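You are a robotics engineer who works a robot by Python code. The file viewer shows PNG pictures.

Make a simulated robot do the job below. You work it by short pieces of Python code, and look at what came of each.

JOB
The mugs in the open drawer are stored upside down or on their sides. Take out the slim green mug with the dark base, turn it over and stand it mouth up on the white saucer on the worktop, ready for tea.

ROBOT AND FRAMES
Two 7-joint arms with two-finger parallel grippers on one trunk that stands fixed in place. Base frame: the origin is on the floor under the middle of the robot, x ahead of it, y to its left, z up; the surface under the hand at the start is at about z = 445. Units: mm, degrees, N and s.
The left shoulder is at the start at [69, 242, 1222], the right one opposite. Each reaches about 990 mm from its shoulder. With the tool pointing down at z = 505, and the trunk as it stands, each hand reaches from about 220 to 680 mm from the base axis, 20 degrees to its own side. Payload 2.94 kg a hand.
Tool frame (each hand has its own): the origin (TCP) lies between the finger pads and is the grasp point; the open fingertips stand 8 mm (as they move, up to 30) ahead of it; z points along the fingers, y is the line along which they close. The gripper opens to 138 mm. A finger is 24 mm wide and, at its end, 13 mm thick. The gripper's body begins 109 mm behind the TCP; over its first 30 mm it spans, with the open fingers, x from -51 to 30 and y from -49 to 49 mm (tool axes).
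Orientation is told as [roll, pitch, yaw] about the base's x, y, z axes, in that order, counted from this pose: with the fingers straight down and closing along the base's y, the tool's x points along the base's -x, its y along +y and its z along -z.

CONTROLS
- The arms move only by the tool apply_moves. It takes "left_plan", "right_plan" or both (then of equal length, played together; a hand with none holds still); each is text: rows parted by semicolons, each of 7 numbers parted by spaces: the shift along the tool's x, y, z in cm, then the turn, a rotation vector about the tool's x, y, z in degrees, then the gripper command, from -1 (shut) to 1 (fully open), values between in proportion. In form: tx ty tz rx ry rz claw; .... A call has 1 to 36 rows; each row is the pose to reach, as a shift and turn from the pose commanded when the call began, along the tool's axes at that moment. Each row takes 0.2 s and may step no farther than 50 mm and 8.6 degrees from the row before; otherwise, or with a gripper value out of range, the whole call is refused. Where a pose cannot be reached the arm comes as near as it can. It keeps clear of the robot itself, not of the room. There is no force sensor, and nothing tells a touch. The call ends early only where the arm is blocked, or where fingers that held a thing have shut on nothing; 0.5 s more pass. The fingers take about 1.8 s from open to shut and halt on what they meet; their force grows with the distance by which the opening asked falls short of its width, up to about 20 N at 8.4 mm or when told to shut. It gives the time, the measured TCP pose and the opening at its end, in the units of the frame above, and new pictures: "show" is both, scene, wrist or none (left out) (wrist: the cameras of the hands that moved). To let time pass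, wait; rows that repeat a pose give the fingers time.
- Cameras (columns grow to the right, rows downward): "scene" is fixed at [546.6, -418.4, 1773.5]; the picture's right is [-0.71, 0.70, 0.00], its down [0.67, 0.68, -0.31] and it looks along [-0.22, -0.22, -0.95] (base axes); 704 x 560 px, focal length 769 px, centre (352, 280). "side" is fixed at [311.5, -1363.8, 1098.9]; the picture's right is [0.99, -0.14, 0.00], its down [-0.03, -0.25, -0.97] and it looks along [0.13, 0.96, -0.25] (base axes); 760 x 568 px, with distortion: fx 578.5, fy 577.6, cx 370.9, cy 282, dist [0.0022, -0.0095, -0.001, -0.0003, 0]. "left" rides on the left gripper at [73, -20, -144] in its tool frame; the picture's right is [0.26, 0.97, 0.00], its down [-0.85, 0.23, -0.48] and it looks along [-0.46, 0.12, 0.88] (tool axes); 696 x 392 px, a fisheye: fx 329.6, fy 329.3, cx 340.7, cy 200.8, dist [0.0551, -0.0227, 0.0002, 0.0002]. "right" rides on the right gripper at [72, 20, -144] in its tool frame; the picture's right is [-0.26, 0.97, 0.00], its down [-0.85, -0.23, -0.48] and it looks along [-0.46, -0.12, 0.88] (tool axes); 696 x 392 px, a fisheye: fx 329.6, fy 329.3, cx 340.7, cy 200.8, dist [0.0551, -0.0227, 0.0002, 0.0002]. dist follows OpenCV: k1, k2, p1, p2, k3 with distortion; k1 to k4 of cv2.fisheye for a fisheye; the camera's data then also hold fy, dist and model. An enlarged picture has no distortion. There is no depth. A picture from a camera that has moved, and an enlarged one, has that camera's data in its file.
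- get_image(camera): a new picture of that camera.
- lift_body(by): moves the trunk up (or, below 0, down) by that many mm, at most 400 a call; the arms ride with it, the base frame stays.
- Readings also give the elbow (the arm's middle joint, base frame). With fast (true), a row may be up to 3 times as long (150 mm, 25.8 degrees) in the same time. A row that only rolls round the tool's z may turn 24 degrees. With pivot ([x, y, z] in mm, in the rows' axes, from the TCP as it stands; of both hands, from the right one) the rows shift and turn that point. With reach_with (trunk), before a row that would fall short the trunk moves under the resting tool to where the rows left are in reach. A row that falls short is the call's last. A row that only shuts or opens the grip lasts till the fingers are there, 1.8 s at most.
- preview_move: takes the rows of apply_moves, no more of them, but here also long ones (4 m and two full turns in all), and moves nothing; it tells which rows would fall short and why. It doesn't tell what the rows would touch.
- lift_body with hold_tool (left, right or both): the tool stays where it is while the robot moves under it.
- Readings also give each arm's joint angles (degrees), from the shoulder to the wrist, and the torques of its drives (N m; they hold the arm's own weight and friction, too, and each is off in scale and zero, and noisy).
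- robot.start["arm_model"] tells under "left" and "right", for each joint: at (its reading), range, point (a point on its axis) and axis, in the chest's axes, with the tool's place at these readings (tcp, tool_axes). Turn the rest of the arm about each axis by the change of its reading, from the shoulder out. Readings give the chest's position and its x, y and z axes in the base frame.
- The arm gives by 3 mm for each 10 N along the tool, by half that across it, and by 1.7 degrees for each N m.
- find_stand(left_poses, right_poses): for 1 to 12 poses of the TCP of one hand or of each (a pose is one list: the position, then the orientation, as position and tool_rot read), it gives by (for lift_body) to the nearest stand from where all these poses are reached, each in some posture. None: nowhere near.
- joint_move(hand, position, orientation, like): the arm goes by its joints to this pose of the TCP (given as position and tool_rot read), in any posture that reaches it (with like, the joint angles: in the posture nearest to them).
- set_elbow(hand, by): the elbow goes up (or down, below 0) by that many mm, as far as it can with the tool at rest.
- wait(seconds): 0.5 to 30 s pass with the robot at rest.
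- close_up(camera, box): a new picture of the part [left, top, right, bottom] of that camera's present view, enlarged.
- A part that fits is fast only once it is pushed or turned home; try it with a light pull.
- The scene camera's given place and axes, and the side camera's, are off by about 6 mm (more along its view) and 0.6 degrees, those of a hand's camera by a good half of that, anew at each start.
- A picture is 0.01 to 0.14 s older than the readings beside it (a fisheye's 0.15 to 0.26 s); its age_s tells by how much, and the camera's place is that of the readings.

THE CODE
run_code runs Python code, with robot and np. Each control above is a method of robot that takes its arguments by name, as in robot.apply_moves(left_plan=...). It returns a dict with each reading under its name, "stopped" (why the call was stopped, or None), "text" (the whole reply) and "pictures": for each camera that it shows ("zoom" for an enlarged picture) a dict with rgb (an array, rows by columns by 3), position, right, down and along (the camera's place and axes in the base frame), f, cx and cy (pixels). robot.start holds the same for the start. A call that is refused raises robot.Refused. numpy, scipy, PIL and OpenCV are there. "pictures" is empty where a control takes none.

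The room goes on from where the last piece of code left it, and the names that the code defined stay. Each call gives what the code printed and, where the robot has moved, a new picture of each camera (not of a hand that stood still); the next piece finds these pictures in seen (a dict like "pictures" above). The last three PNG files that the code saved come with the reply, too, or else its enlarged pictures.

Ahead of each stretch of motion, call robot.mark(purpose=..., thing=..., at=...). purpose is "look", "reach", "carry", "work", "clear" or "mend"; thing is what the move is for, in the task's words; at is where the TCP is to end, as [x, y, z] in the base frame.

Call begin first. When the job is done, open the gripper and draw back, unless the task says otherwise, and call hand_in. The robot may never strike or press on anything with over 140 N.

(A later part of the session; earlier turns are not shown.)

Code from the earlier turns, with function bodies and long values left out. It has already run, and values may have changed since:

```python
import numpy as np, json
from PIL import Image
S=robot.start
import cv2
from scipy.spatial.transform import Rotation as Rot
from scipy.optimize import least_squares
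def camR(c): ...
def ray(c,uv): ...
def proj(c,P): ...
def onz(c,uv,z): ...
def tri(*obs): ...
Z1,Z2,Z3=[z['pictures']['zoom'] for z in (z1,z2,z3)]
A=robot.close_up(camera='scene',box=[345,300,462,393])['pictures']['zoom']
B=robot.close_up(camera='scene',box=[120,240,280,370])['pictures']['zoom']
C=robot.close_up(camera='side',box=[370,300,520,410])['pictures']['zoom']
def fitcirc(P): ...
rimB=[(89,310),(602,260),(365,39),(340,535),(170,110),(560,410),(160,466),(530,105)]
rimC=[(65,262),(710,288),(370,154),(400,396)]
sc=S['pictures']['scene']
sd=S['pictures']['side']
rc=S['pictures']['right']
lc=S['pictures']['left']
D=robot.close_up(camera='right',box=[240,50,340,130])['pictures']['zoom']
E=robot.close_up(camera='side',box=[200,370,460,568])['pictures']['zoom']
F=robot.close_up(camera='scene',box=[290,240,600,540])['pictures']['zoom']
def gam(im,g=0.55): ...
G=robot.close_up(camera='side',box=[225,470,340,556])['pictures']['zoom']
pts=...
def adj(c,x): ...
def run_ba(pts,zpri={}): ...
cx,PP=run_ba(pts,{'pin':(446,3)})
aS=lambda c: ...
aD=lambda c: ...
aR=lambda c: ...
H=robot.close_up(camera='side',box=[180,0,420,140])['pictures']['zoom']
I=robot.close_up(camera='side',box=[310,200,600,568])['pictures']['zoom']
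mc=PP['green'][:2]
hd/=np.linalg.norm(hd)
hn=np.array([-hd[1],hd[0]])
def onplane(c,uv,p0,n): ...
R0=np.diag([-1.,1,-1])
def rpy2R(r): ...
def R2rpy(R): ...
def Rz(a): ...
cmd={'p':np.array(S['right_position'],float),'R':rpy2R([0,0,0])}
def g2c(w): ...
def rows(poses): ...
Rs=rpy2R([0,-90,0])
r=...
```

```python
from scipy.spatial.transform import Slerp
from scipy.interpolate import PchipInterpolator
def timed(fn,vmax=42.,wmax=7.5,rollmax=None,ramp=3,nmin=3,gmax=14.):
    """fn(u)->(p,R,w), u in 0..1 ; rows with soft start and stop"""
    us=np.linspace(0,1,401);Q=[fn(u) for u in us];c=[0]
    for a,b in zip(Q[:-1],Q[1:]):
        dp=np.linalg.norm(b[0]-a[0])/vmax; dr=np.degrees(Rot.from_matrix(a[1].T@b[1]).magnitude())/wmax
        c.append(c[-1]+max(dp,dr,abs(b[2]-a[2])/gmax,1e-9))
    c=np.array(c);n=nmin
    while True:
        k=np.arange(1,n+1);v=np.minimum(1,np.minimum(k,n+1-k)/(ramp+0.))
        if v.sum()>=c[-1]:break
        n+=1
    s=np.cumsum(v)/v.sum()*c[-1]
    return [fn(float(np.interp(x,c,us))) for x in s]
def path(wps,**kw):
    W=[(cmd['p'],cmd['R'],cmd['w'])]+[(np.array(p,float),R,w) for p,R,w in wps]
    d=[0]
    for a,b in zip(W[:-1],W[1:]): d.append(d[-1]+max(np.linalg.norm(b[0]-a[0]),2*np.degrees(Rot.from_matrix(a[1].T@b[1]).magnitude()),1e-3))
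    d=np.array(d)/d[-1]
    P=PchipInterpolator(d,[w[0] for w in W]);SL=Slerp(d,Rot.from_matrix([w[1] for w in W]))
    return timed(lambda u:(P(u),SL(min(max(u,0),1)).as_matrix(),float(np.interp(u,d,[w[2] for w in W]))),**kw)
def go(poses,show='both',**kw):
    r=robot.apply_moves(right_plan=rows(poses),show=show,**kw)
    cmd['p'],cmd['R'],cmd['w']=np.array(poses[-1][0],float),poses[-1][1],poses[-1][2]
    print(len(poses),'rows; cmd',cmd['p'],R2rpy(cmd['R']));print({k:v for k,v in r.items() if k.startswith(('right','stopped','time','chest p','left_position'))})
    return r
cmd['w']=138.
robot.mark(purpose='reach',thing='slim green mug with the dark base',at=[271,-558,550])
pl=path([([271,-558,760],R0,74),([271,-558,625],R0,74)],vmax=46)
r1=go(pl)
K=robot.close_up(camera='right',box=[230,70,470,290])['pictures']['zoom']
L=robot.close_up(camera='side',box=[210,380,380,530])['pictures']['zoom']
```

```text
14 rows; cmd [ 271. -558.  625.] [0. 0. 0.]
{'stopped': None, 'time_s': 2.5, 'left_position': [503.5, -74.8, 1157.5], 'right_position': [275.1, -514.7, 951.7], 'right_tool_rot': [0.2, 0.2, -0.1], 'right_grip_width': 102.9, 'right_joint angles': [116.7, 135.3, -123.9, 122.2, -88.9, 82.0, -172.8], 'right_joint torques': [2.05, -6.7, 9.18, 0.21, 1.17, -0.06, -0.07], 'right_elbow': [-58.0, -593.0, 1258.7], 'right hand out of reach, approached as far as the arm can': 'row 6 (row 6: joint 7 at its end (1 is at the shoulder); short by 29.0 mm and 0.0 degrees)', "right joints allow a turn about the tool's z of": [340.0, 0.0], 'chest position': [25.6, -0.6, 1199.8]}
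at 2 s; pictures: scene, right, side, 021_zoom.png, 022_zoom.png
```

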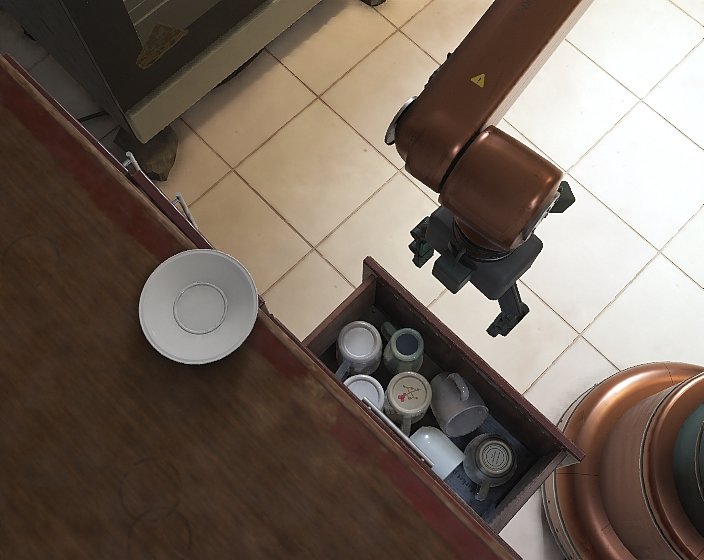

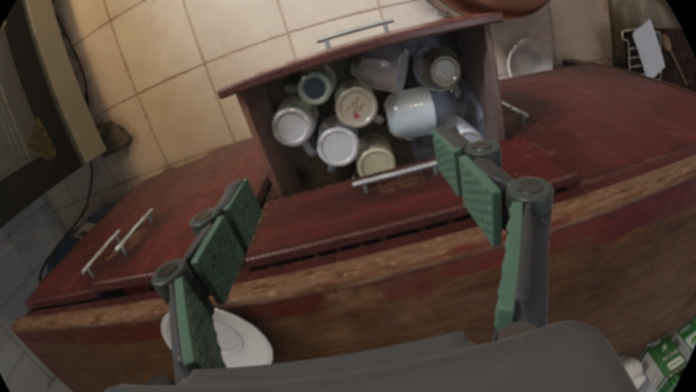

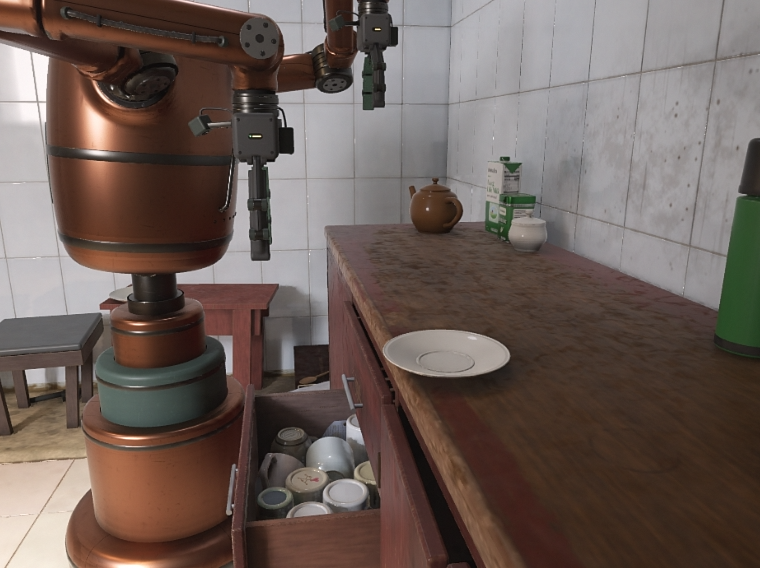

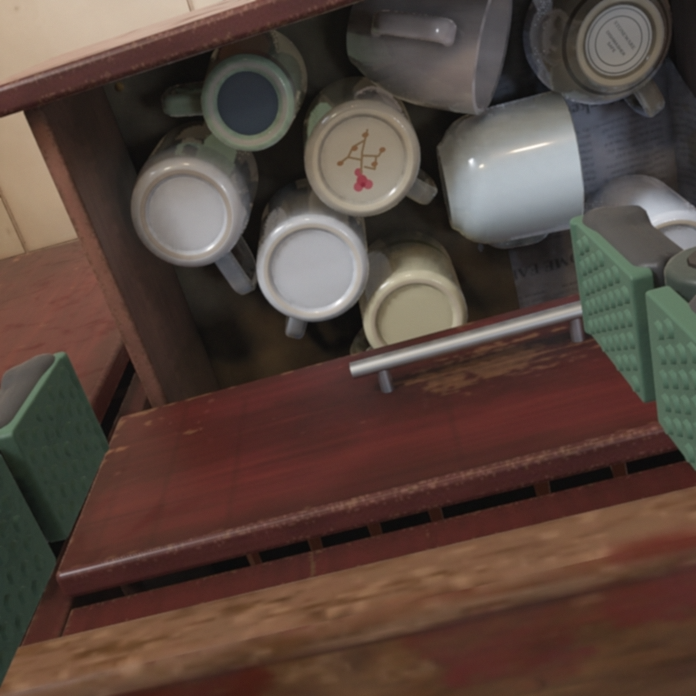

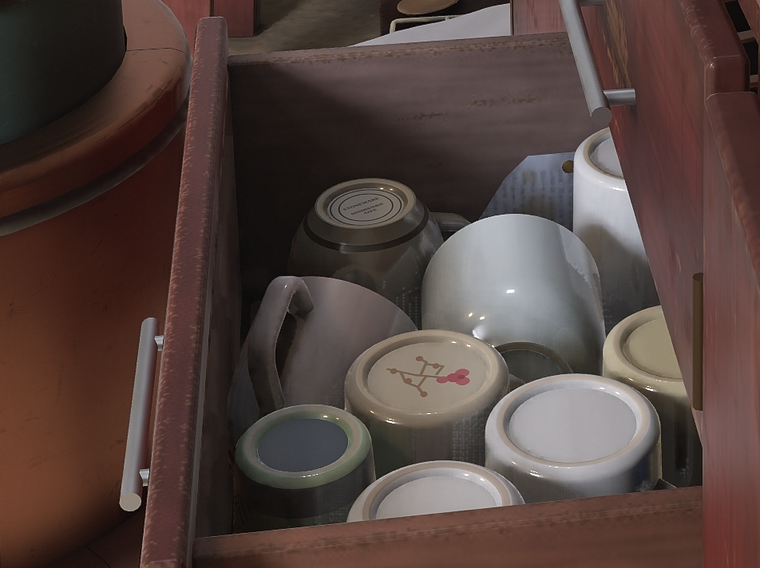

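```python
AM=S['arm_model']['right']
CP=np.array(S['chest position']);CA=np.array(S['chest axes']).T
def fk(q,full=False):
    R=np.eye(3);t=np.zeros(3);ps=[]
    for i in range(7):
        a=np.array(AM['axis'][i]);a/=np.linalg.norm(a);p=np.array(AM['point'][i])
        ps.append(CP+CA@(R@p+t))
        Ri=Rot.from_rotvec(a*np.radians(q[i]-AM['at'][i])).as_matrix()
        t=R@(p-Ri@p)+t;R=R@Ri
    P=CP+CA@(R@np.array(AM['tcp'])+t);RR=CA@R@np.array(AM['tool_axes']).T
    return (P,RR,np.array(ps)) if full else (P,RR)
q1=np.array(r1['right_joint angles']);P_,R_,ps=fk(q1,True);print(P_,R2rpy(R_),ps[3]);print('row5,6',pl[4][0],pl[5][0])
lo,hi=np.array(AM['range']).T
def ik(p,R,q0,q3=None):
    def f(q):
        P,RR=fk(q);r=list(P-p)+list(300*Rot.from_matrix(R.T@RR).as_rotvec())+list(0.003*(q-q0))
        if q3 is not None:r.append(q[2]-q3)
        return r
    s=least_squares(f,np.clip(q0,lo+.1,hi-.1),bounds=(lo,hi));return s.x,np.linalg.norm(s.fun[:6])
for z in (900,800,700,625,550):
    for q3 in (-140,-120,-100,-80,-60):
        q,e=ik(np.array([271,-558,z]),R0,q1,q3)
        print(z,q.round(),round(e,1),fk(q,True)[2][3].round())
cmd['p']=np.array(r1['right_position']);cmd['R']=R0.copy();cmd['w']=103.
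for name,w in (('straight',[([271,-558,760],R0,74),([271,-558,625],R0,74)]),('late y',[([273,-530,800],R0,74),([271,-558,660],R0,74),([271,-558,625],R0,74)]),('yaw',[([271,-545,830],Rz(-10)@R0,74),([271,-558,700],Rz(-3)@R0,74),([271,-558,625],R0,74)])):
    p_=path(w,vmax=46);print(name,len(p_),robot.preview_move(right_plan=rows(p_+[([271,-558,590],R0,74),([271,-558,550],R0,74)]))['text'])
```

```text
[ 274.55 -514.73  952.54] [ 0.18  0.12 -0.05] [ -60.28 -591.82 1257.41]
row5,6 [ 275.43 -510.11  967.3 ] [ 273.92 -526.43  926.84]
900 [ 117.  133. -134.  118.  -95.   74. -172.] 22.7 [ -46. -596. 1260.]
900 [  97.  128. -120.  119.  -89.   64. -172.] 21.4 [ -30. -594. 1307.]
900 [  73.  125. -102.  120.  -85.   57. -172.] 22.5 [ -10. -588. 1344.]
900 [  51.  125.  -84.  120.  -81.   51. -172.] 24.8 [  11. -580. 1371.]
900 [  31.  126.  -68.  120.  -77.   46. -172.] 28.3 [  33. -570. 1393.]
800 [  98.  117. -140.  112.  -91.   44. -172.] 8.9 [  37. -606. 1306.]
800 [  76.  115. -120.  113.  -88.   41. -172.] 8.8 [  49. -605. 1316.]
800 [  55.  114. -100.  113.  -86.   39. -172.] 8.9 [  56. -603. 1323.]
800 [  34.  114.  -80.  113.  -84.   38. -172.] 9.4 [  62. -602. 1328.]
800 [  14.  115.  -61.  113.  -82.   36. -172.] 10.1 [  70. -599. 1333.]
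700 [  78.   98. -140.  102.  -82.   21. -172.] 2.0 [ 148. -605. 1278.]
700 [  62.  100. -120.  102.  -85.   25. -172.] 0.5 [ 126. -612. 1268.]
700 [  45.  101. -100.  103.  -87.   29. -172.] 0.0 [ 110. -615. 1259.]
700 [  27.  101.  -80.  103.  -88.   32. -172.] 0.0 [  96. -618. 1250.]
700 [  10.  100.  -60.  102.  -89.   35. -171.] 0.0 [  80. -621. 1240.]
625 [  67.   85. -139.   93.  -76.   10. -172.] 3.7 [ 205. -594. 1221.]
625 [  54.   89. -120.   93.  -82.   17. -172.] 0.0 [ 169. -607. 1210.]
625 [  39.   91. -100.   93.  -88.   23. -170.] 0.0 [ 140. -614. 1199.]
625 [  24.   91.  -80.   93.  -92.   29. -170.] 0.0 [ 113. -619. 1185.]
625 [   9.   89.  -60.   93.  -96.   35. -171.] 0.0 [  84. -621. 1168.]
550 [  57.   75. -136.   83.  -72.    5. -172.] 10.0 [ 233. -577. 1153.]
550 [  47.   79. -119.   82.  -79.   12. -172.] 4.9 [ 197. -592. 1145.]
550 [  35.   81. -100.   82.  -86.   19. -172.] 2.3 [ 160. -603. 1133.]
550 [  22.   81.  -80.   82.  -93.   26. -172.] 2.1 [ 125. -608. 1118.]
550 [   9.   78.  -61.   82. -100.   34. -172.] 4.4 [  89. -609. 1099.]
straight 10 right hand would fall short: row 1, 2, 3, 4, 5 (row 1: joint 7 at its end (1 is at the shoulder); short by 5.0 mm and 0.0 degrees; another posture of the arm reaches the last pose; with reach_with the robot looks for a place from which the rows are in reach)
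late y 10 every row is in reach
yaw 10 every row is in reach
at 2 s; pictures: scene, side
```

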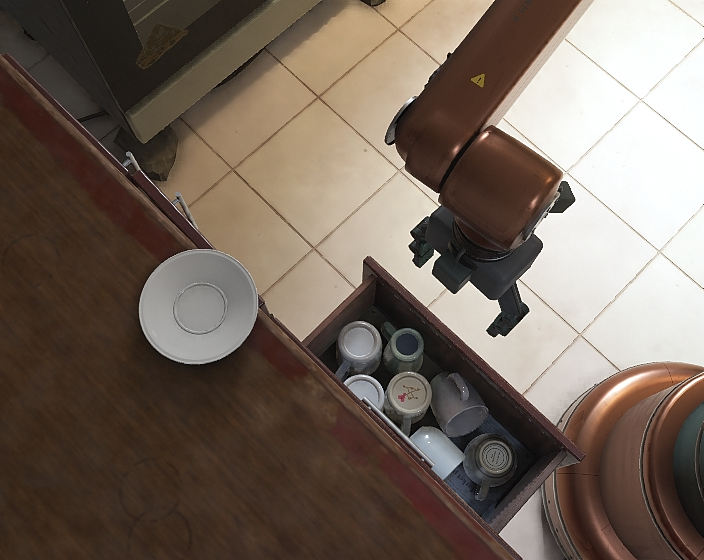

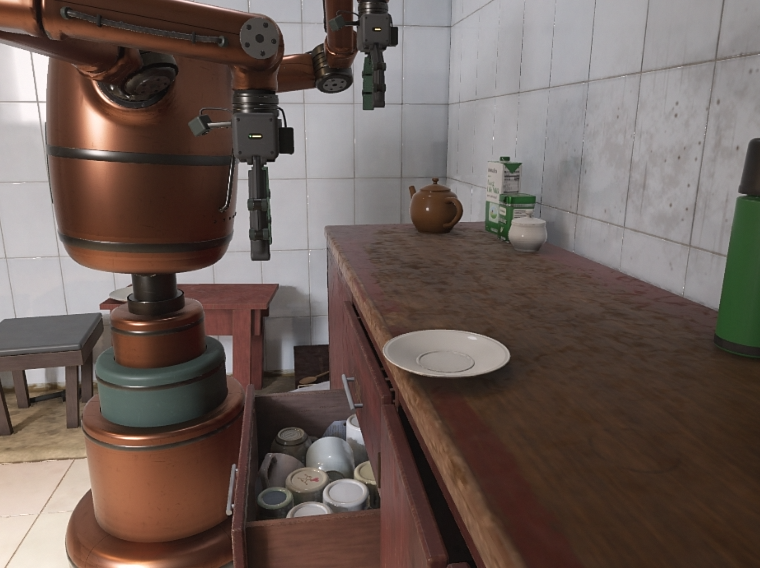

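```python
def go(poses,show='both',**kw):
    pv=robot.preview_move(right_plan=rows(poses))
    if 'every row is in reach' not in pv['text']:
        print('NOT MOVED:',pv['text']);return None
    r=robot.apply_moves(right_plan=rows(poses),show=show,**kw)
    cmd['p'],cmd['R'],cmd['w']=np.array(poses[-1][0],float),poses[-1][1],poses[-1][2]
    print(len(poses),'rows; cmd',cmd['p'],R2rpy(cmd['R']));print({k:v for k,v in r.items() if k.startswith(('right','stopped','time','chest p','left_position'))})
    return r
Rg=Rz(-3)@R0
pl=path([([271,-545,830],Rz(-11)@R0,72),([271,-558,700],Rz(-6)@R0,72),([271,-559,615],Rg,72)],vmax=44)
print(robot.preview_move(right_plan=rows(pl+[([271,-559,585],Rg,72),([271,-559,548],Rg,72)]))['text'])
robot.mark(purpose='reach',thing='slim green mug with the dark base',at=[271,-559,550])
r2=go(pl)
if r2:
    K2=robot.close_up(camera='right',box=[220,60,470,290])['pictures']['zoom']
    L2=robot.close_up(camera='side',box=[210,390,380,530])['pictures']['zoom']
```

```text
every row is in reach
10 rows; cmd [ 271. -559.  615.] [ 0.  0. -3.]
{'stopped': None, 'time_s': 5.0, 'left_position': [503.5, -74.7, 1157.5], 'right_position': [271.8, -558.7, 616.9], 'right_tool_rot': [-0.2, 0.2, -3.1], 'right_grip_width': 71.7, 'right_joint angles': [53.7, 88.0, -119.9, 91.9, -82.2, 17.1, -168.1], 'right_joint torques': [9.92, 14.57, 2.05, 0.22, 0.25, -0.05, 0.02], 'right_elbow': [174.6, -603.5, 1201.2], "right joints allow a turn about the tool's z of": [360.0, 0.0], 'chest position': [26.9, 0.0, 1198.6]}
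at 5 s; pictures: scene, right, side, 031_zoom.png, 032_zoom.png
```

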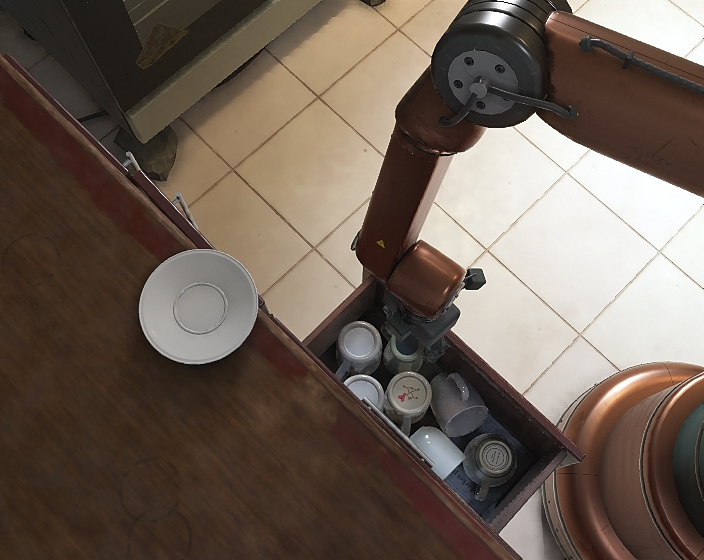

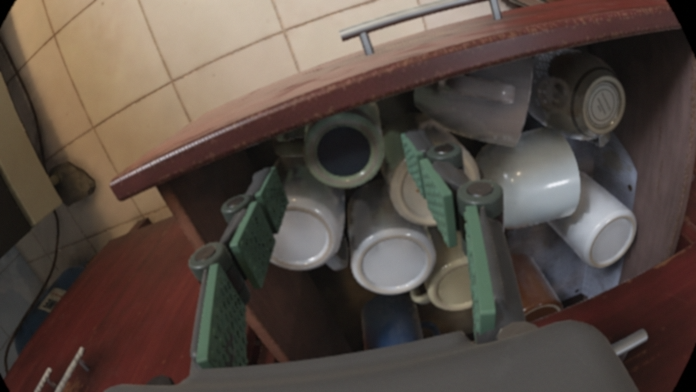

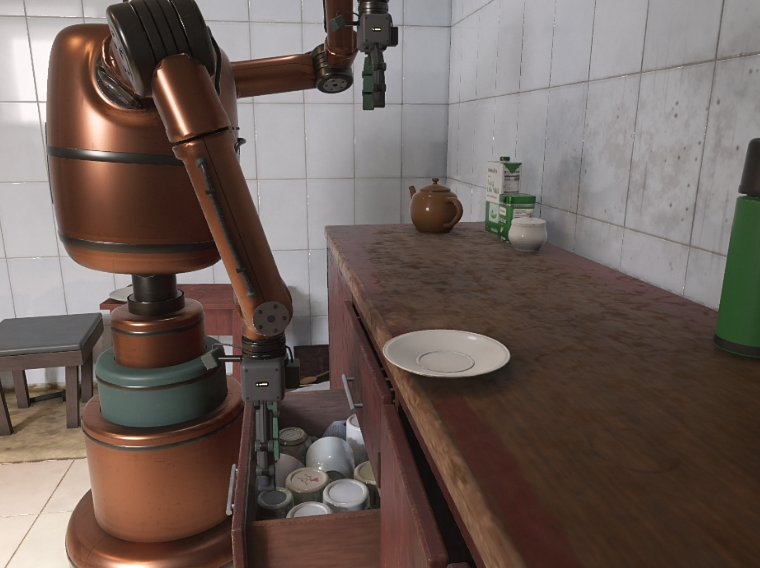

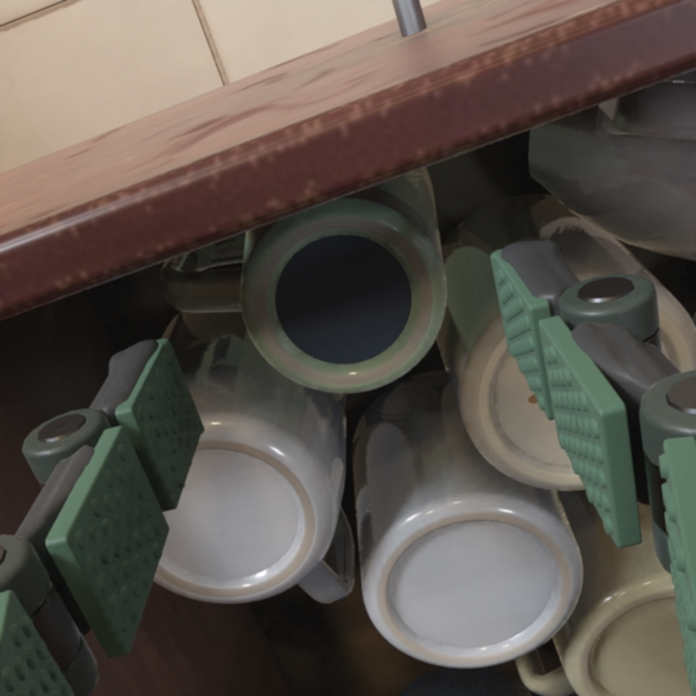

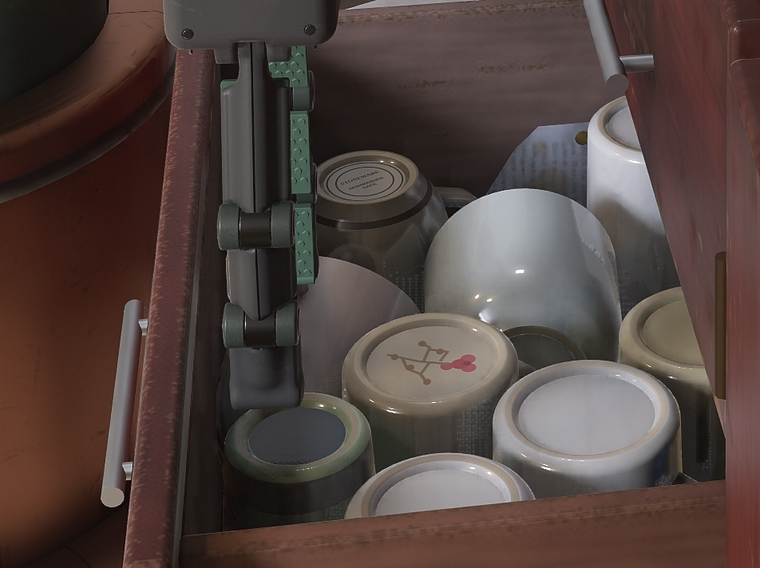

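```python
for nm,f in (('raw',lambda c:c),('adj',aR)):
    print(nm,'green',tri((f(K2),(343,299)),(f(K),(247,102)),(f(D),(292.5,321))),tri((f(K2),(343,299)),(aD(G),(328,182.5)),(aS(A),(373,267.5))))
    print(' disc',[(z,fitcirc(onz(f(K2),[(275,299),(412,299),(345,234),(342,364)],z))) for z in (541,544,547)])
    print(' w1',tri((f(K2),(213,516)),(f(K),(184,215)),(f(D),(183,531))))
    print(' flower',fitcirc(onz(f(K),[(305,160),(420,160),(362,99),(362,217)],533)),fitcirc(onz(f(K2),[(459,385),(470,440),(510,480),(560,491)],533)))
    Pt=np.array(r2['right_position']);Rt=rpy2R(r2['right_tool_rot'])
    for uv,s in (((167,340),-1),((204,428),-1),((491,253),1),((510,352),1),((131,408),-1),((175,508),-1),((531,312),1),((551,420),1)):
        p=onplane(f(K2),uv,Pt+Rt[:,1]*s*36,Rt[:,1]);print('  tip',s,Rt.T@(p-Pt),p)
print('side: near finger tip',[onplane(aD(L2),uv,Pt-Rt[:,1]*46,Rt[:,1]) for uv in ((231,408),(301,408))])
```

```text
raw green (array([ 272.91, -558.32,  547.26]), [0.2, 0.5, 0.7]) (array([ 273.69, -559.02,  544.07]), [0.6, 0.2, 0.5])
 disc [(541, (array([ 275.64, -558.9 ]), 19.0, 0.02)), (544, (array([ 274.61, -558.58]), 18.7, 0.02)), (547, (array([ 273.57, -558.25]), 18.5, 0.02))]
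 w1 (array([ 326.79, -617.44,  548.56]), [0.4, 0.7, 0.3])
 flower (array([ 326.77, -499.57]), 36.5, 0.13) (array([ 327.66, -500.72]), 36.4, 0.2)
  tip -1 [ 14.14 -36.    28.83] [ 255.63 -593.98  588.25]
  tip -1 [ -9.91 -36.    30.31] [ 279.63 -595.28  586.69]
  tip 1 [19.02 36.   16.5 ] [ 254.69 -521.78  600.34]
  tip 1 [-2.46 36.   15.57] [ 276.14 -522.94  601.2 ]
  tip -1 [ 15.22 -36.    -6.29] [ 254.68 -593.8   623.36]
  tip -1 [ -7.98 -36.    -6.17] [ 277.84 -595.06  623.16]
  tip 1 [ 22.19  36.   -24.05] [ 251.67 -521.47  640.9 ]
  tip 1 [  3.96  36.   -25.92] [ 269.89 -522.45  642.71]
adj green (array([ 273.11, -558.44,  546.92]), [0.1, 0.4, 0.5]) (array([ 273.73, -559.12,  544.17]), [0.5, 0.3, 0.4])
 disc [(541, (array([ 275.77, -559.1 ]), 18.9, 0.02)), (544, (array([ 274.74, -558.78]), 18.6, 0.02)), (547, (array([ 273.71, -558.45]), 18.4, 0.02))]
 w1 (array([ 326.82, -617.57,  548.19]), [0.5, 0.7, 0.3])
 flower (array([ 327.  , -499.84]), 36.5, 0.13) (array([ 327.7 , -501.23]), 36.2, 0.2)
  tip -1 [ 14.02 -36.    28.92] [ 255.75 -593.98  588.16]
  tip -1 [ -9.86 -36.    30.27] [ 279.59 -595.28  586.72]
  tip 1 [17.7  36.   19.71] [ 256.   -521.86  597.12]
  tip 1 [-4.27 36.   19.12] [ 277.94 -523.05  597.64]
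  tip -1 [ 15.1  -36.    -6.06] [ 254.8  -593.81  623.13]
  tip -1 [ -7.94 -36.    -6.03] [ 277.8  -595.06  623.03]
  tip 1 [ 20.89  36.   -21.39] [ 252.96 -521.55  638.24]
  tip 1 [  2.25  36.   -23.07] [ 271.59 -522.56  639.85]
side: near finger tip [array([ 252.6 , -603.82,  589.17]), array([ 277.61, -605.19,  587.53])]
at 5 s; pictures: none, as the robot has not moved
```

```python
cmd['p']=np.array([271.6,-558.8,616.5])
robot.mark(purpose='reach',thing='slim green mug with the dark base',at=[273,-558,552])
pg=np.array([273.5,-558,552.])
pl=path([([273.3,-558,590],Rg,72),(pg,Rg,72)],vmax=20,ramp=2)
r3=go(pl+[(pg,Rg,0)])
K3=robot.close_up(camera='right',box=[230,100,470,300])['pictures']['zoom']
L3=robot.close_up(camera='side',box=[225,440,345,530])['pictures']['zoom']
```

```text
6 rows; cmd [ 273.5 -558.   552. ] [ 0.  0. -3.]
{'stopped': None, 'time_s': 8.2, 'left_position': [503.6, -75.1, 1157.4], 'right_position': [273.9, -559.3, 551.3], 'right_tool_rot': [-0.1, 0.1, -3.1], 'right_grip_width': 58.3, 'right_joint angles': [40.3, 80.2, -108.5, 81.6, -79.2, 16.2, -172.7], 'right_joint torques': [9.96, 18.11, 2.15, 0.29, 0.34, 0.06, -0.03], 'right_elbow': [172.4, -595.1, 1140.7], "right joints allow a turn about the tool's z of": [360.0, 0.0], 'chest position': [25.5, -1.0, 1200.4]}
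at 8 s; pictures: scene, right, side, 036_zoom.png, 037_zoom.png
```

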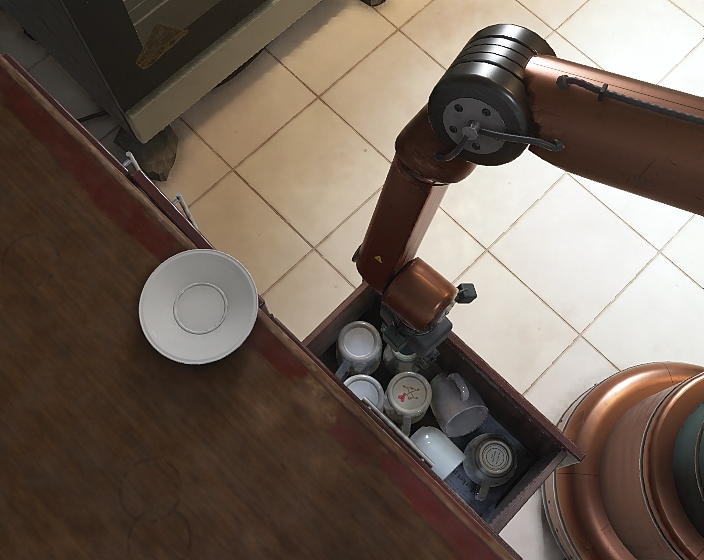

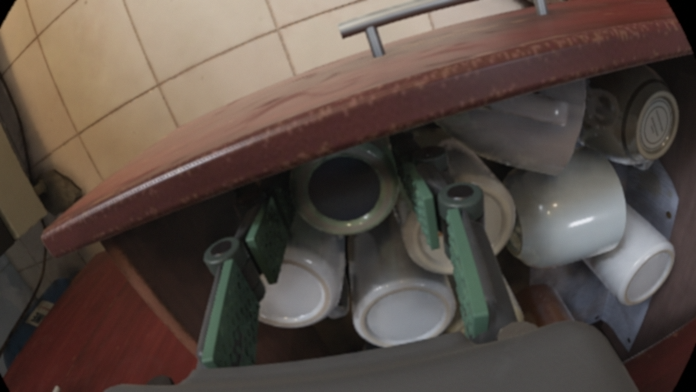

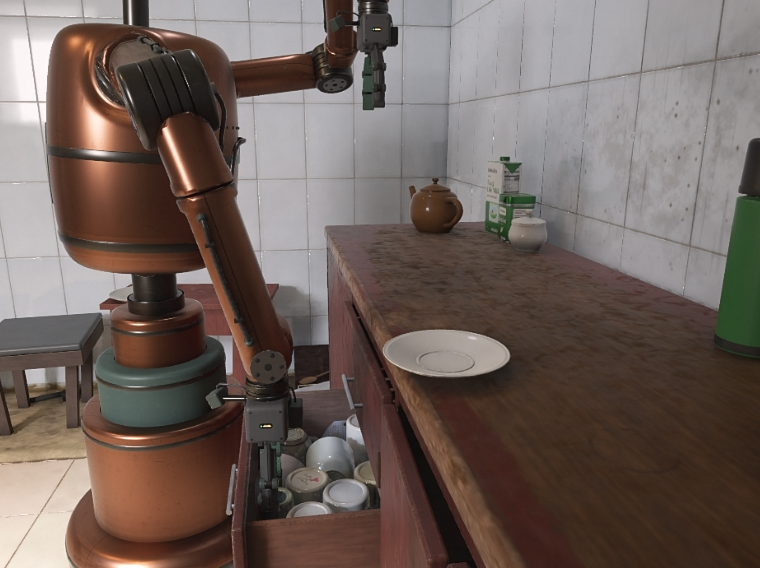

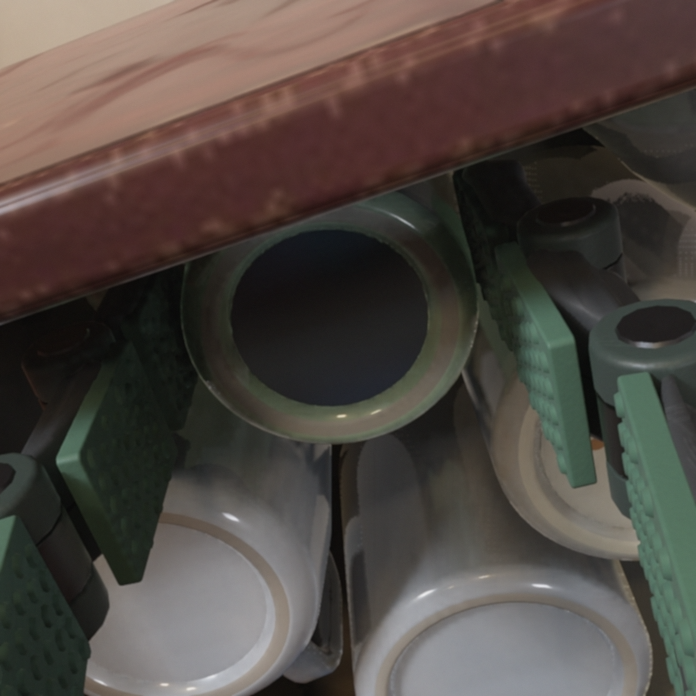

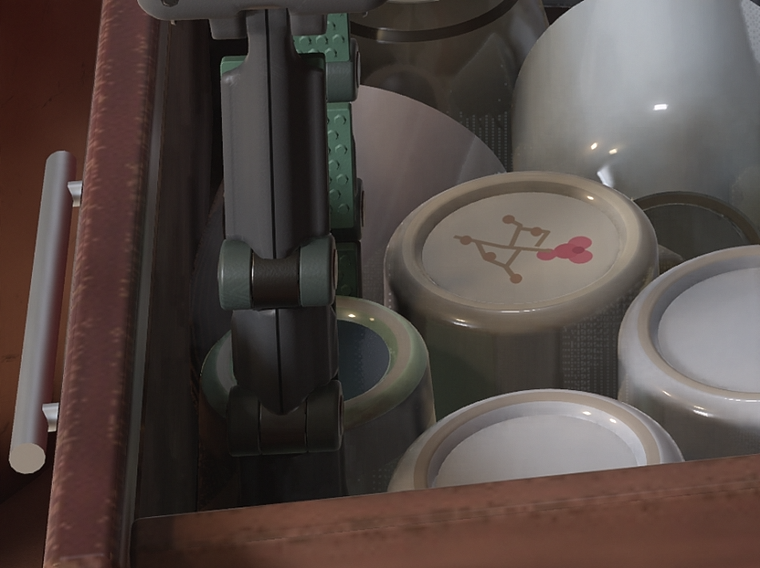

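```python
W1=robot.close_up(camera='scene',box=[0,280,352,560])['pictures']['zoom']
W2=robot.close_up(camera='side',box=[350,270,700,530])['pictures']['zoom']
def ortho(c,z,xr,yr,st=1.):
    X,Y=np.meshgrid(np.arange(*xr,st),np.arange(*yr,st));uv=proj(c,np.c_[X.ravel(),Y.ravel(),np.full(X.size,z)]).astype(np.float32)
    return cv2.remap(np.ascontiguousarray(c['rgb']),uv[:,0].reshape(X.shape),uv[:,1].reshape(X.shape),cv2.INTER_LINEAR)
def hp(im):
    g=np.log(im.astype(np.float32)+8);return cv2.GaussianBlur(g,(0,0),2)-cv2.GaussianBlur(g,(0,0),8)
def sweep(c1,c2,xr,yr):
    o=[]
    for z in np.arange(812,842,1.):
        a,b=hp(ortho(c1,z,xr,yr)),hp(ortho(c2,z,xr,yr));o.append(((a*b).sum()/np.sqrt((a*a).sum()*(b*b).sum()),z))
    return [(round(float(a),2),z) for a,z in sorted(o)[::-1][:3]]
for xr,yr in (((470,600),(-650,-560)),((480,620),(-930,-850)),((590,680),(-850,-680))):
    print(xr,yr,sweep(aS(W1),aD(W2),xr,yr))
print('scene-left',sweep(aS(sc),lc,(470,590),(-580,-480)),'scene-right',sweep(aS(sc),aR(rc),(470,590),(-580,-480)),'l-r',sweep(lc,aR(rc),(470,640),(-500,-300)))
Image.fromarray(gam(np.hstack([ortho(aS(sc),826,(400,700),(-950,-450)),ortho(aD(W2),826,(400,700),(-950,-450))]),.6)).resize((1200,1000)).save('o.png')
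```

```text
(470, 600) (-650, -560) [(0.14, np.float64(830.0)), (0.13, np.float64(831.0)), (0.12, np.float64(813.0))]
(480, 620) (-930, -850) [(0.07, np.float64(820.0)), (0.06, np.float64(821.0)), (0.06, np.float64(832.0))]
(590, 680) (-850, -680) [(0.24, np.float64(826.0)), (0.23, np.float64(827.0)), (0.19, np.float64(825.0))]
scene-left [(0.93, np.float64(831.0)), (0.93, np.float64(832.0)), (0.92, np.float64(830.0))] scene-right [(0.95, np.float64(826.0)), (0.94, np.float64(827.0)), (0.92, np.float64(825.0))] l-r [(0.75, np.float64(823.0)), (0.74, np.float64(822.0)), (0.74, np.float64(824.0))]
at 8 s; pictures: o.png
```

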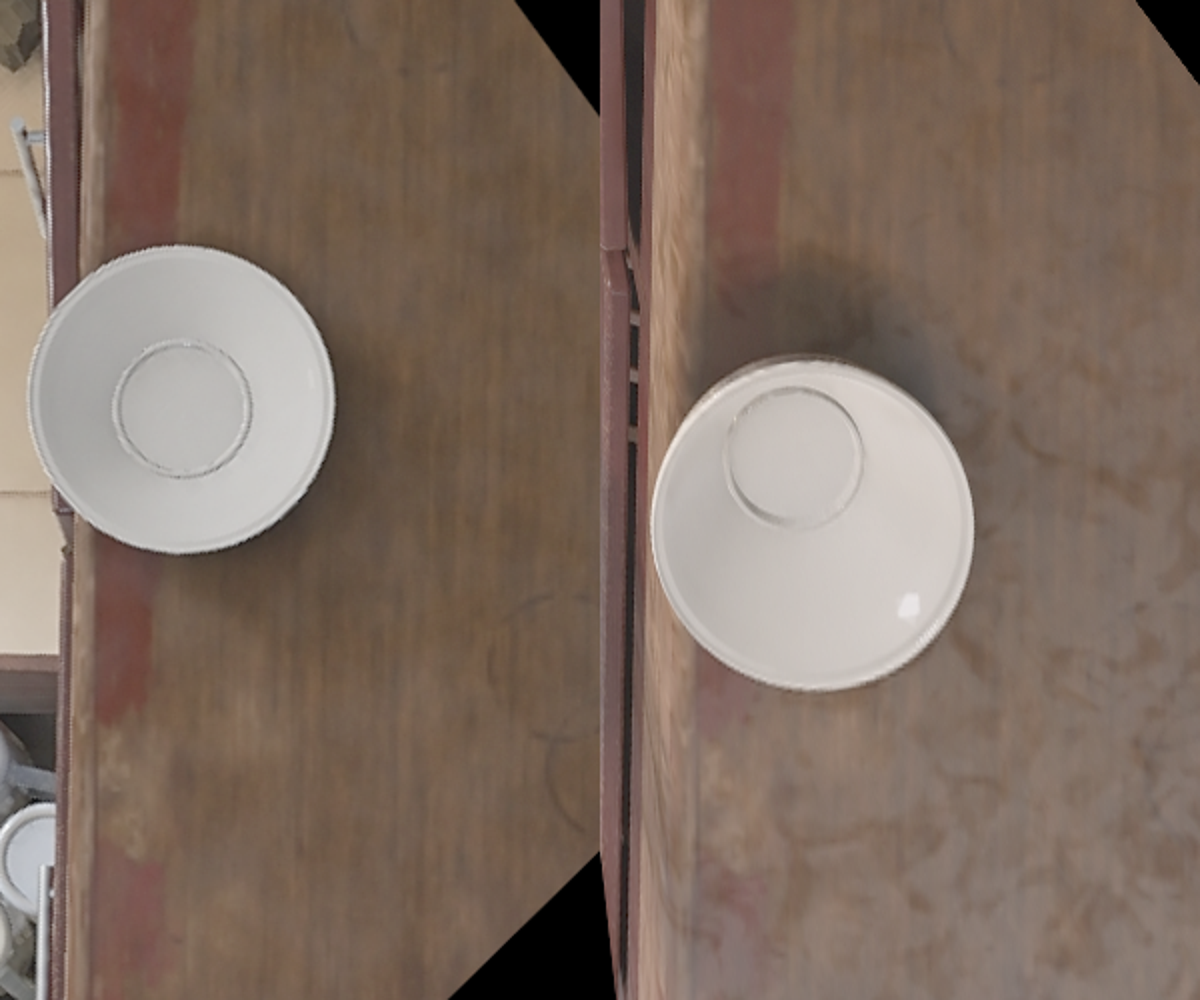

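```python
cmd['w']=0.
q=np.array(r3['right_joint angles'])
Rd=Rz(-85)@R0
carry=[([276,-558,600],Rg,0),([277,-558,665],Rg,0),([287,-556,730],Rz(-9)@R0,0),([325,-550,920],Rz(-50)@R0,0),([390,-546,985],Rz(-70)@R0,0),([470,-545,982],Rz(-83)@R0,0),([500,-545,956],Rd,0)]
pl=path(carry,vmax=36,ramp=4);print(len(pl))
for p,R,w in pl:
    q,e=ik(p,R,q);print(p.round(),R2rpy(R).round(),q.round(),round(e,1))
qd=q
for az in (0,-20):
  for q3 in (-140,-110,-80,-50):
    Rs=Rz(az)@rpy2R([0,-90,0]);q=qd.copy();sl=Slerp([0,1],Rot.from_matrix([Rd,Rs]))
    for u in np.linspace(0,1,8): q,e=ik(np.array([500,-545,956])*(1-u)+u*np.array([420,-545,885]),sl(u).as_matrix(),q,qd[2]*(1-u)+q3*u)
    qa=q.copy();q,e=ik(np.array([488,-545,885]),Rs,q,q3);qb=q.copy()
    for u in np.linspace(0,1,8): q,e2=ik(np.array([488,-545-200*u,885]),Rs@Rz(180*u),q,q3)
    print(az,q3,qa.round(),qb.round(),round(e,1),q.round(),round(e2,1),fk(qb,True)[2][3].round())
```

```text
20
[ 274. -558.  561.] [ 0.  0. -3.] [  41.   81. -108.   83.  -80.   17. -172.] 0.0
[ 275. -558.  578.] [ 0.  0. -3.] [  43.   84. -109.   86.  -82.   18. -170.] 0.0
[ 276. -558.  605.] [ 0.  0. -3.] [  45.   87. -109.   90.  -84.   20. -169.] 0.0
[ 277. -558.  640.] [ 0.  0. -3.] [  47.   92. -108.   95.  -85.   23. -168.] 0.0
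[ 278. -558.  675.] [ 0.  0. -4.] [  50.   97. -108.   99.  -86.   26. -168.] 0.0
[ 283. -557.  710.] [ 0.  0. -7.] [  52.  102. -106.  103.  -85.   30. -165.] 0.0
[ 289. -556.  745.] [  0.   0. -12.] [  55.  106. -105.  106.  -84.   34. -161.] 0.0
[ 295. -555.  779.] [  0.   0. -19.] [  57.  110. -103.  108.  -83.   39. -155.] 0.0
[ 300. -554.  814.] [  0.   0. -26.] [  59.  113. -100.  110.  -81.   43. -150.] 0.0
[ 306. -553.  849.] [  0.   0. -34.] [  61.  117.  -97.  112.  -79.   48. -143.] 0.0
[ 313. -551.  883.] [  0.   0. -41.] [  63.  119.  -94.  113.  -77.   53. -137.] 0.0
[ 322. -550.  913.] [  0.   0. -48.] [  65.  120.  -91.  112.  -76.   58. -130.] 0.0
[ 337. -549.  943.] [  0.   0. -56.] [  67.  121.  -87.  111.  -74.   64. -123.] 0.0
[ 360. -547.  970.] [  0.   0. -62.] [  69.  119.  -84.  109.  -73.   69. -116.] 0.0
[ 388. -546.  985.] [  0.   0. -69.] [  70.  115.  -82.  105.  -73.   73. -107.] 0.0
[ 423. -545.  985.] [  0.   0. -75.] [  71.  110.  -81.   99.  -74.   75. -101.] 0.0
[ 458. -545.  983.] [  0.   0. -81.] [ 73. 104. -80.  94. -74.  77. -95.] 0.0
[ 483. -545.  976.] [  0.   0. -84.] [ 73. 101. -80.  89. -75.  77. -93.] 0.0
[ 495. -545.  963.] [  0.   0. -85.] [ 72.  98. -81.  87. -75.  76. -92.] 0.0
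[ 500. -545.  956.] [  0.   0. -85.] [ 72.  97. -81.  86. -75.  76. -92.] 0.0
0 -140 [ 116.  147. -147.  114. -147.  -19. -140.] [ 126.  147. -147.  116. -164.   -6. -122.] 112.7 [ 130.  147. -147.   94. -164.  -21.   60.] 112.7 [-106. -570. 1183.]
0 -110 [ 116.  147. -147.  114. -147.  -19. -140.] [ 126.  147. -147.  116. -164.   -6. -122.] 112.7 [ 130.  147. -147.   94. -164.  -21.   60.] 112.7 [-106. -570. 1183.]
0 -80 [ 116.  147. -147.  114. -147.  -19. -140.] [ 126.  147. -147.  116. -164.   -6. -122.] 112.7 [ 130.  147. -147.   94. -164.  -21.   60.] 112.7 [-106. -570. 1183.]
0 -50 [ 116.  147. -147.  114. -147.  -19. -140.] [ 126.  147. -147.  116. -164.   -6. -122.] 112.7 [ 130.  147. -147.   94. -164.  -21.   60.] 112.7 [-106. -570. 1183.]
-20 -140 [ 127.  147. -147.  123. -164.   16. -116.] [ 132.  147. -147.  123. -164.   19. -117.] 141.4 [ 134.  147. -147.   98. -164.   -2.   62.] 108.6 [ -93. -574. 1169.]
-20 -110 [  59.  111.  -80.  142. -164.   67.  -71.] [  60.  104.  -78.  132. -164.   63.  -74.] 175.6 [ 134.  147. -147.   98. -164.   -2.   62.] 108.6 [ 117. -607. 1296.]
-20 -80 [  34.  109.  -53.  142. -164.   70.  -70.] [  35.  104.  -53.  131. -164.   62.  -76.] 171.2 [ 17.  93. -80.  81. -68. -65.   3.] 0.0 [ 107. -612. 1282.]
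-20 -50 [  12.  108.  -31.  141. -164.   71.  -71.] [   6.  100.  -21.  129. -164.   60.  -82.] 166.3 [ -4.  90. -50.  80. -74. -57.  -0.] 0.0 [  87. -619. 1251.]
at 8 s; pictures: none, as the robot has not moved
```

```python
rng=np.random.default_rng(0)
lo7,hi7=lo.copy(),hi.copy()
def sols(p,R,q3,n=8):
    out=[]
    for i in range(n):
        q0=np.array([rng.uniform(-20,60),rng.uniform(30,110),q3,110,rng.uniform(-160,160),rng.choice([-50,50]),rng.uniform(-170,170)])
        q,e=ik(np.array(p,float),R,q0,q3)
        if e<1 and abs(q[2]-q3)<1 and not any(np.abs(q-o).max()<5 for o in out): out.append(q)
    return out
import time
t=time.time()
for az in (0,):
  Rs=Rz(az)@rpy2R([0,-90,0])
  for p in ([488,-545,885],[480,-742,890]):
    for q3 in (-110,-80,-50,-20,10):
        for s in sols(p,Rs@Rz(180),q3,5): print(az,p,'up',s.round(),fk(s,True)[2][3].round())
print(time.time()-t)
```

```text
0 [488, -545, 885] up [  42.   93. -110.   99.  -77.  -75.   -6.] [ 134. -616. 1211.]
0 [488, -545, 885] up [  47.   94. -110.  121.  111.   76.  153.] [ 139. -614. 1225.]
0 [488, -545, 885] up [ 22.  95. -80. 121. 109.  69. 150.] [ 100. -621. 1210.]
0 [488, -545, 885] up [ 18.  93. -80.  99. -81. -68.  -8.] [  94. -622. 1195.]
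0 [488, -545, 885] up [ -3.  92. -50. 120. 108.  62. 148.] [  58. -624. 1189.]
0 [488, -545, 885] up [-24.  81. -20. 120. 104.  47. 143.] [ -12. -616. 1140.]
0 [488, -545, 885] up [-23.  78. -20.  97. -99. -44.  -8.] [ -15. -612. 1121.]
0 [488, -545, 885] up [ -29.   55.   10.  101. -140.  -18.   17.] [ -91. -552. 1020.]
0 [488, -545, 885] up [-30.  48.  10. 119. 100.   9. 129.] [-111. -521.  990.]
0 [488, -545, 885] up [-26.  35.  10. 117.  47.   2. 171.] [-114. -463.  932.]
0 [480, -742, 890] up [  38.   92. -110.   65.  -86.  -74.   28.] [ 128. -617. 1200.]
0 [480, -742, 890] up [ 17.  93. -80.  65. -96. -67.  28.] [  94. -622. 1189.]
0 [480, -742, 890] up [  -2.   90.  -50.   65. -107.  -60.   29.] [  58. -623. 1172.]
0 [480, -742, 890] up [ -17.   82.  -20.   66. -124.  -50.   34.] [  14. -619. 1140.]
0 [480, -742, 890] up [ -23.   80.  -19.   87.   71.   46. -172.] [ -11. -614. 1129.]
0 [480, -742, 890] up [ -20.   52.   10.   78.   10.   32. -135.] [ -54. -545.  989.]
0 [480, -742, 890] up [ -23.   68.   10.   71. -160.  -37.   52.] [ -36. -595. 1076.]
1.1309776306152344
at 8 s; pictures: none, as the robot has not moved
```

```python
def rows(poses):
    out=[];prev=np.zeros(3)
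    for p,R,w in poses:
        t=cmd['R'].T@(np.array(p)-cmd['p'])/10; r=Rot.from_matrix(cmd['R'].T@R).as_rotvec(degrees=True)
        n=np.linalg.norm(r)
        if n>1e-6:
            r=min((r*(1+k*360/n) for k in (-1,0,1)),key=lambda v:np.linalg.norm(v-prev))
        prev=r
        out.append(' '.join('%.3f'%v for v in [*t,*r,g2c(w)]))
    return '; '.join(out)
for ys,az in ((-545,0),(-545,-10),(-500,0),(-570,0),(-545,10)):
    Ru=Rz(az)@rpy2R([0,-90,0])@Rz(180);Rd_=Rz(az)@Rd
    sl=Slerp([0,1],Rot.from_matrix([Rd_,Ru]))
    seq=[(np.array(p,float),R,w) for p,R,w in carry[1:-2]]+[([500,ys,956],Rd_,0),([500,ys,936],Rd_,0),([500,ys,980],Rd_,0)]
    seq+=[([500-12*u,ys,980-25*u],sl(u).as_matrix(),0) for u in np.linspace(0,1,15)[1:]]
    seq+=[([488,ys,885],Ru,0),([488,ys,925],Ru,0)]
    n=len(seq)
    seq+=[([488-8*u,ys+(-742-ys)*u,930],Ru@Rz(-180*u),0) for u in np.linspace(0,1,11)[1:]]+[([480,-742,885],Ru@Rz(-180),0)]
    try: print(ys,az,n,len(seq),robot.preview_move(right_plan=rows(seq))['text'])
    except robot.Refused as e: print('refused',e)
```

```text
-545 0 23 34 right hand would fall short: row 29, 30, 31, 32, 33, 34 (row 29: joint 7 at its end (1 is at the shoulder); short by 16.0 mm and 15.0 degrees; another posture of the arm reaches the last pose; with reach_with the robot looks for a place from which the rows are in reach)
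-545 -10 23 34 every row is in reach
-500 0 23 34 right hand would fall short: row 29, 30, 31, 32, 33, 34 (row 29: joint 7 at its end (1 is at the shoulder); short by 18.0 mm and 14.0 degrees; another posture of the arm reaches the last pose; with reach_with the robot looks for a place from which the rows are in reach)
-570 0 23 34 right hand would fall short: row 29, 30, 31, 32, 33, 34 (row 29: joint 7 at its end (1 is at the shoulder); short by 15.0 mm and 17.0 degrees; another posture of the arm reaches the last pose; with reach_with the robot looks for a place from which the rows are in reach)
-545 10 23 34 right hand would fall short: row 29, 30, 31, 32, 33, 34 (row 29: joint 7 at its end (1 is at the shoulder); short by 19.0 mm and 20.0 degrees; another posture of the arm reaches the last pose; with reach_with the robot looks for a place from which the rows are in reach)
at 8 s; pictures: scene, side
```

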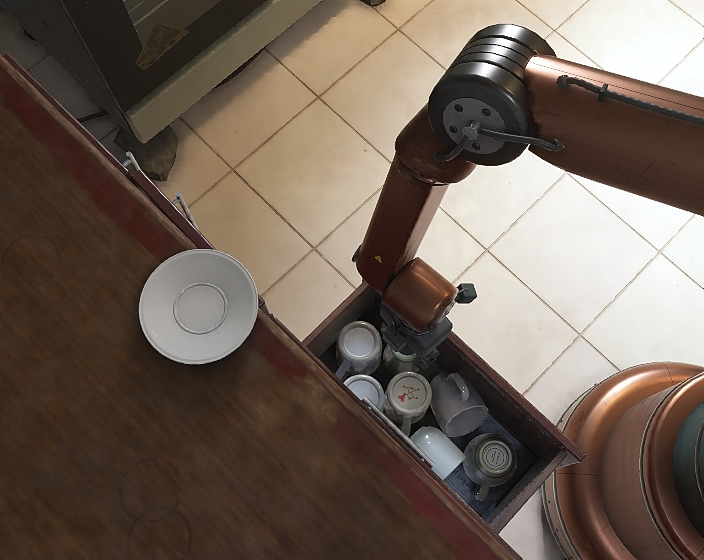

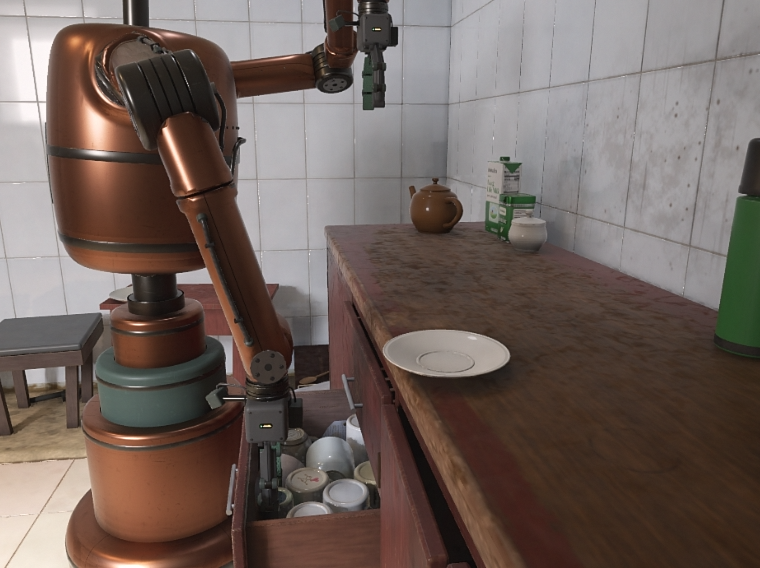

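```python
for ys,az,sg in ((-545,0,1),(-545,-5,-1),(-545,-15,-1),(-545,-20,-1),(-545,-25,-1),(-565,-10,-1),(-565,-15,-1),(-565,-20,-1),(-525,-15,-1)):
    Ru=Rz(az)@rpy2R([0,-90,0])@Rz(180);Rd_=Rz(az)@Rd
    sl=Slerp([0,1],Rot.from_matrix([Rd_,Ru]))
    seq=[(np.array(p,float),R,w) for p,R,w in carry[1:-2]]+[([500,ys,956],Rd_,0),([500,ys,936],Rd_,0),([500,ys,980],Rd_,0)]
    seq+=[([500-12*u,ys,980-25*u],sl(u).as_matrix(),0) for u in np.linspace(0,1,15)[1:]]
    seq+=[([488,ys,885],Ru,0),([488,ys,925],Ru,0)]
    n=len(seq)
    seq+=[([488-8*u,ys+(-742-ys)*u,930],Ru@Rz(sg*180*u),0) for u in np.linspace(0,1,11)[1:]]+[([480,-742,885],Ru@Rz(-180),0)]
    try: print(ys,az,sg,robot.preview_move(right_plan=rows(seq))['text'][:200])
    except robot.Refused as e: print('refused',e)
```

```text
-545 0 1 every row is in reach
-545 -5 -1 right hand would fall short: row 29, 30, 31, 32, 33, 34 (row 29: joint 7 at its end (1 is at the shoulder); short by 14.0 mm and 14.0 degrees; another posture of the arm reaches the last pose; with re
-545 -15 -1 every row is in reach
-545 -20 -1 every row is in reach
-545 -25 -1 every row is in reach
-565 -10 -1 right hand would fall short: row 29, 30, 31, 32, 33, 34 (row 29: joint 7 at its end (1 is at the shoulder); short by 11.0 mm and 12.0 degrees; another posture of the arm reaches the last pose; with re
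-565 -15 -1 every row is in reach
-565 -20 -1 every row is in reach
-525 -15 -1 every row is in reach
at 8 s; pictures: scene, side
```

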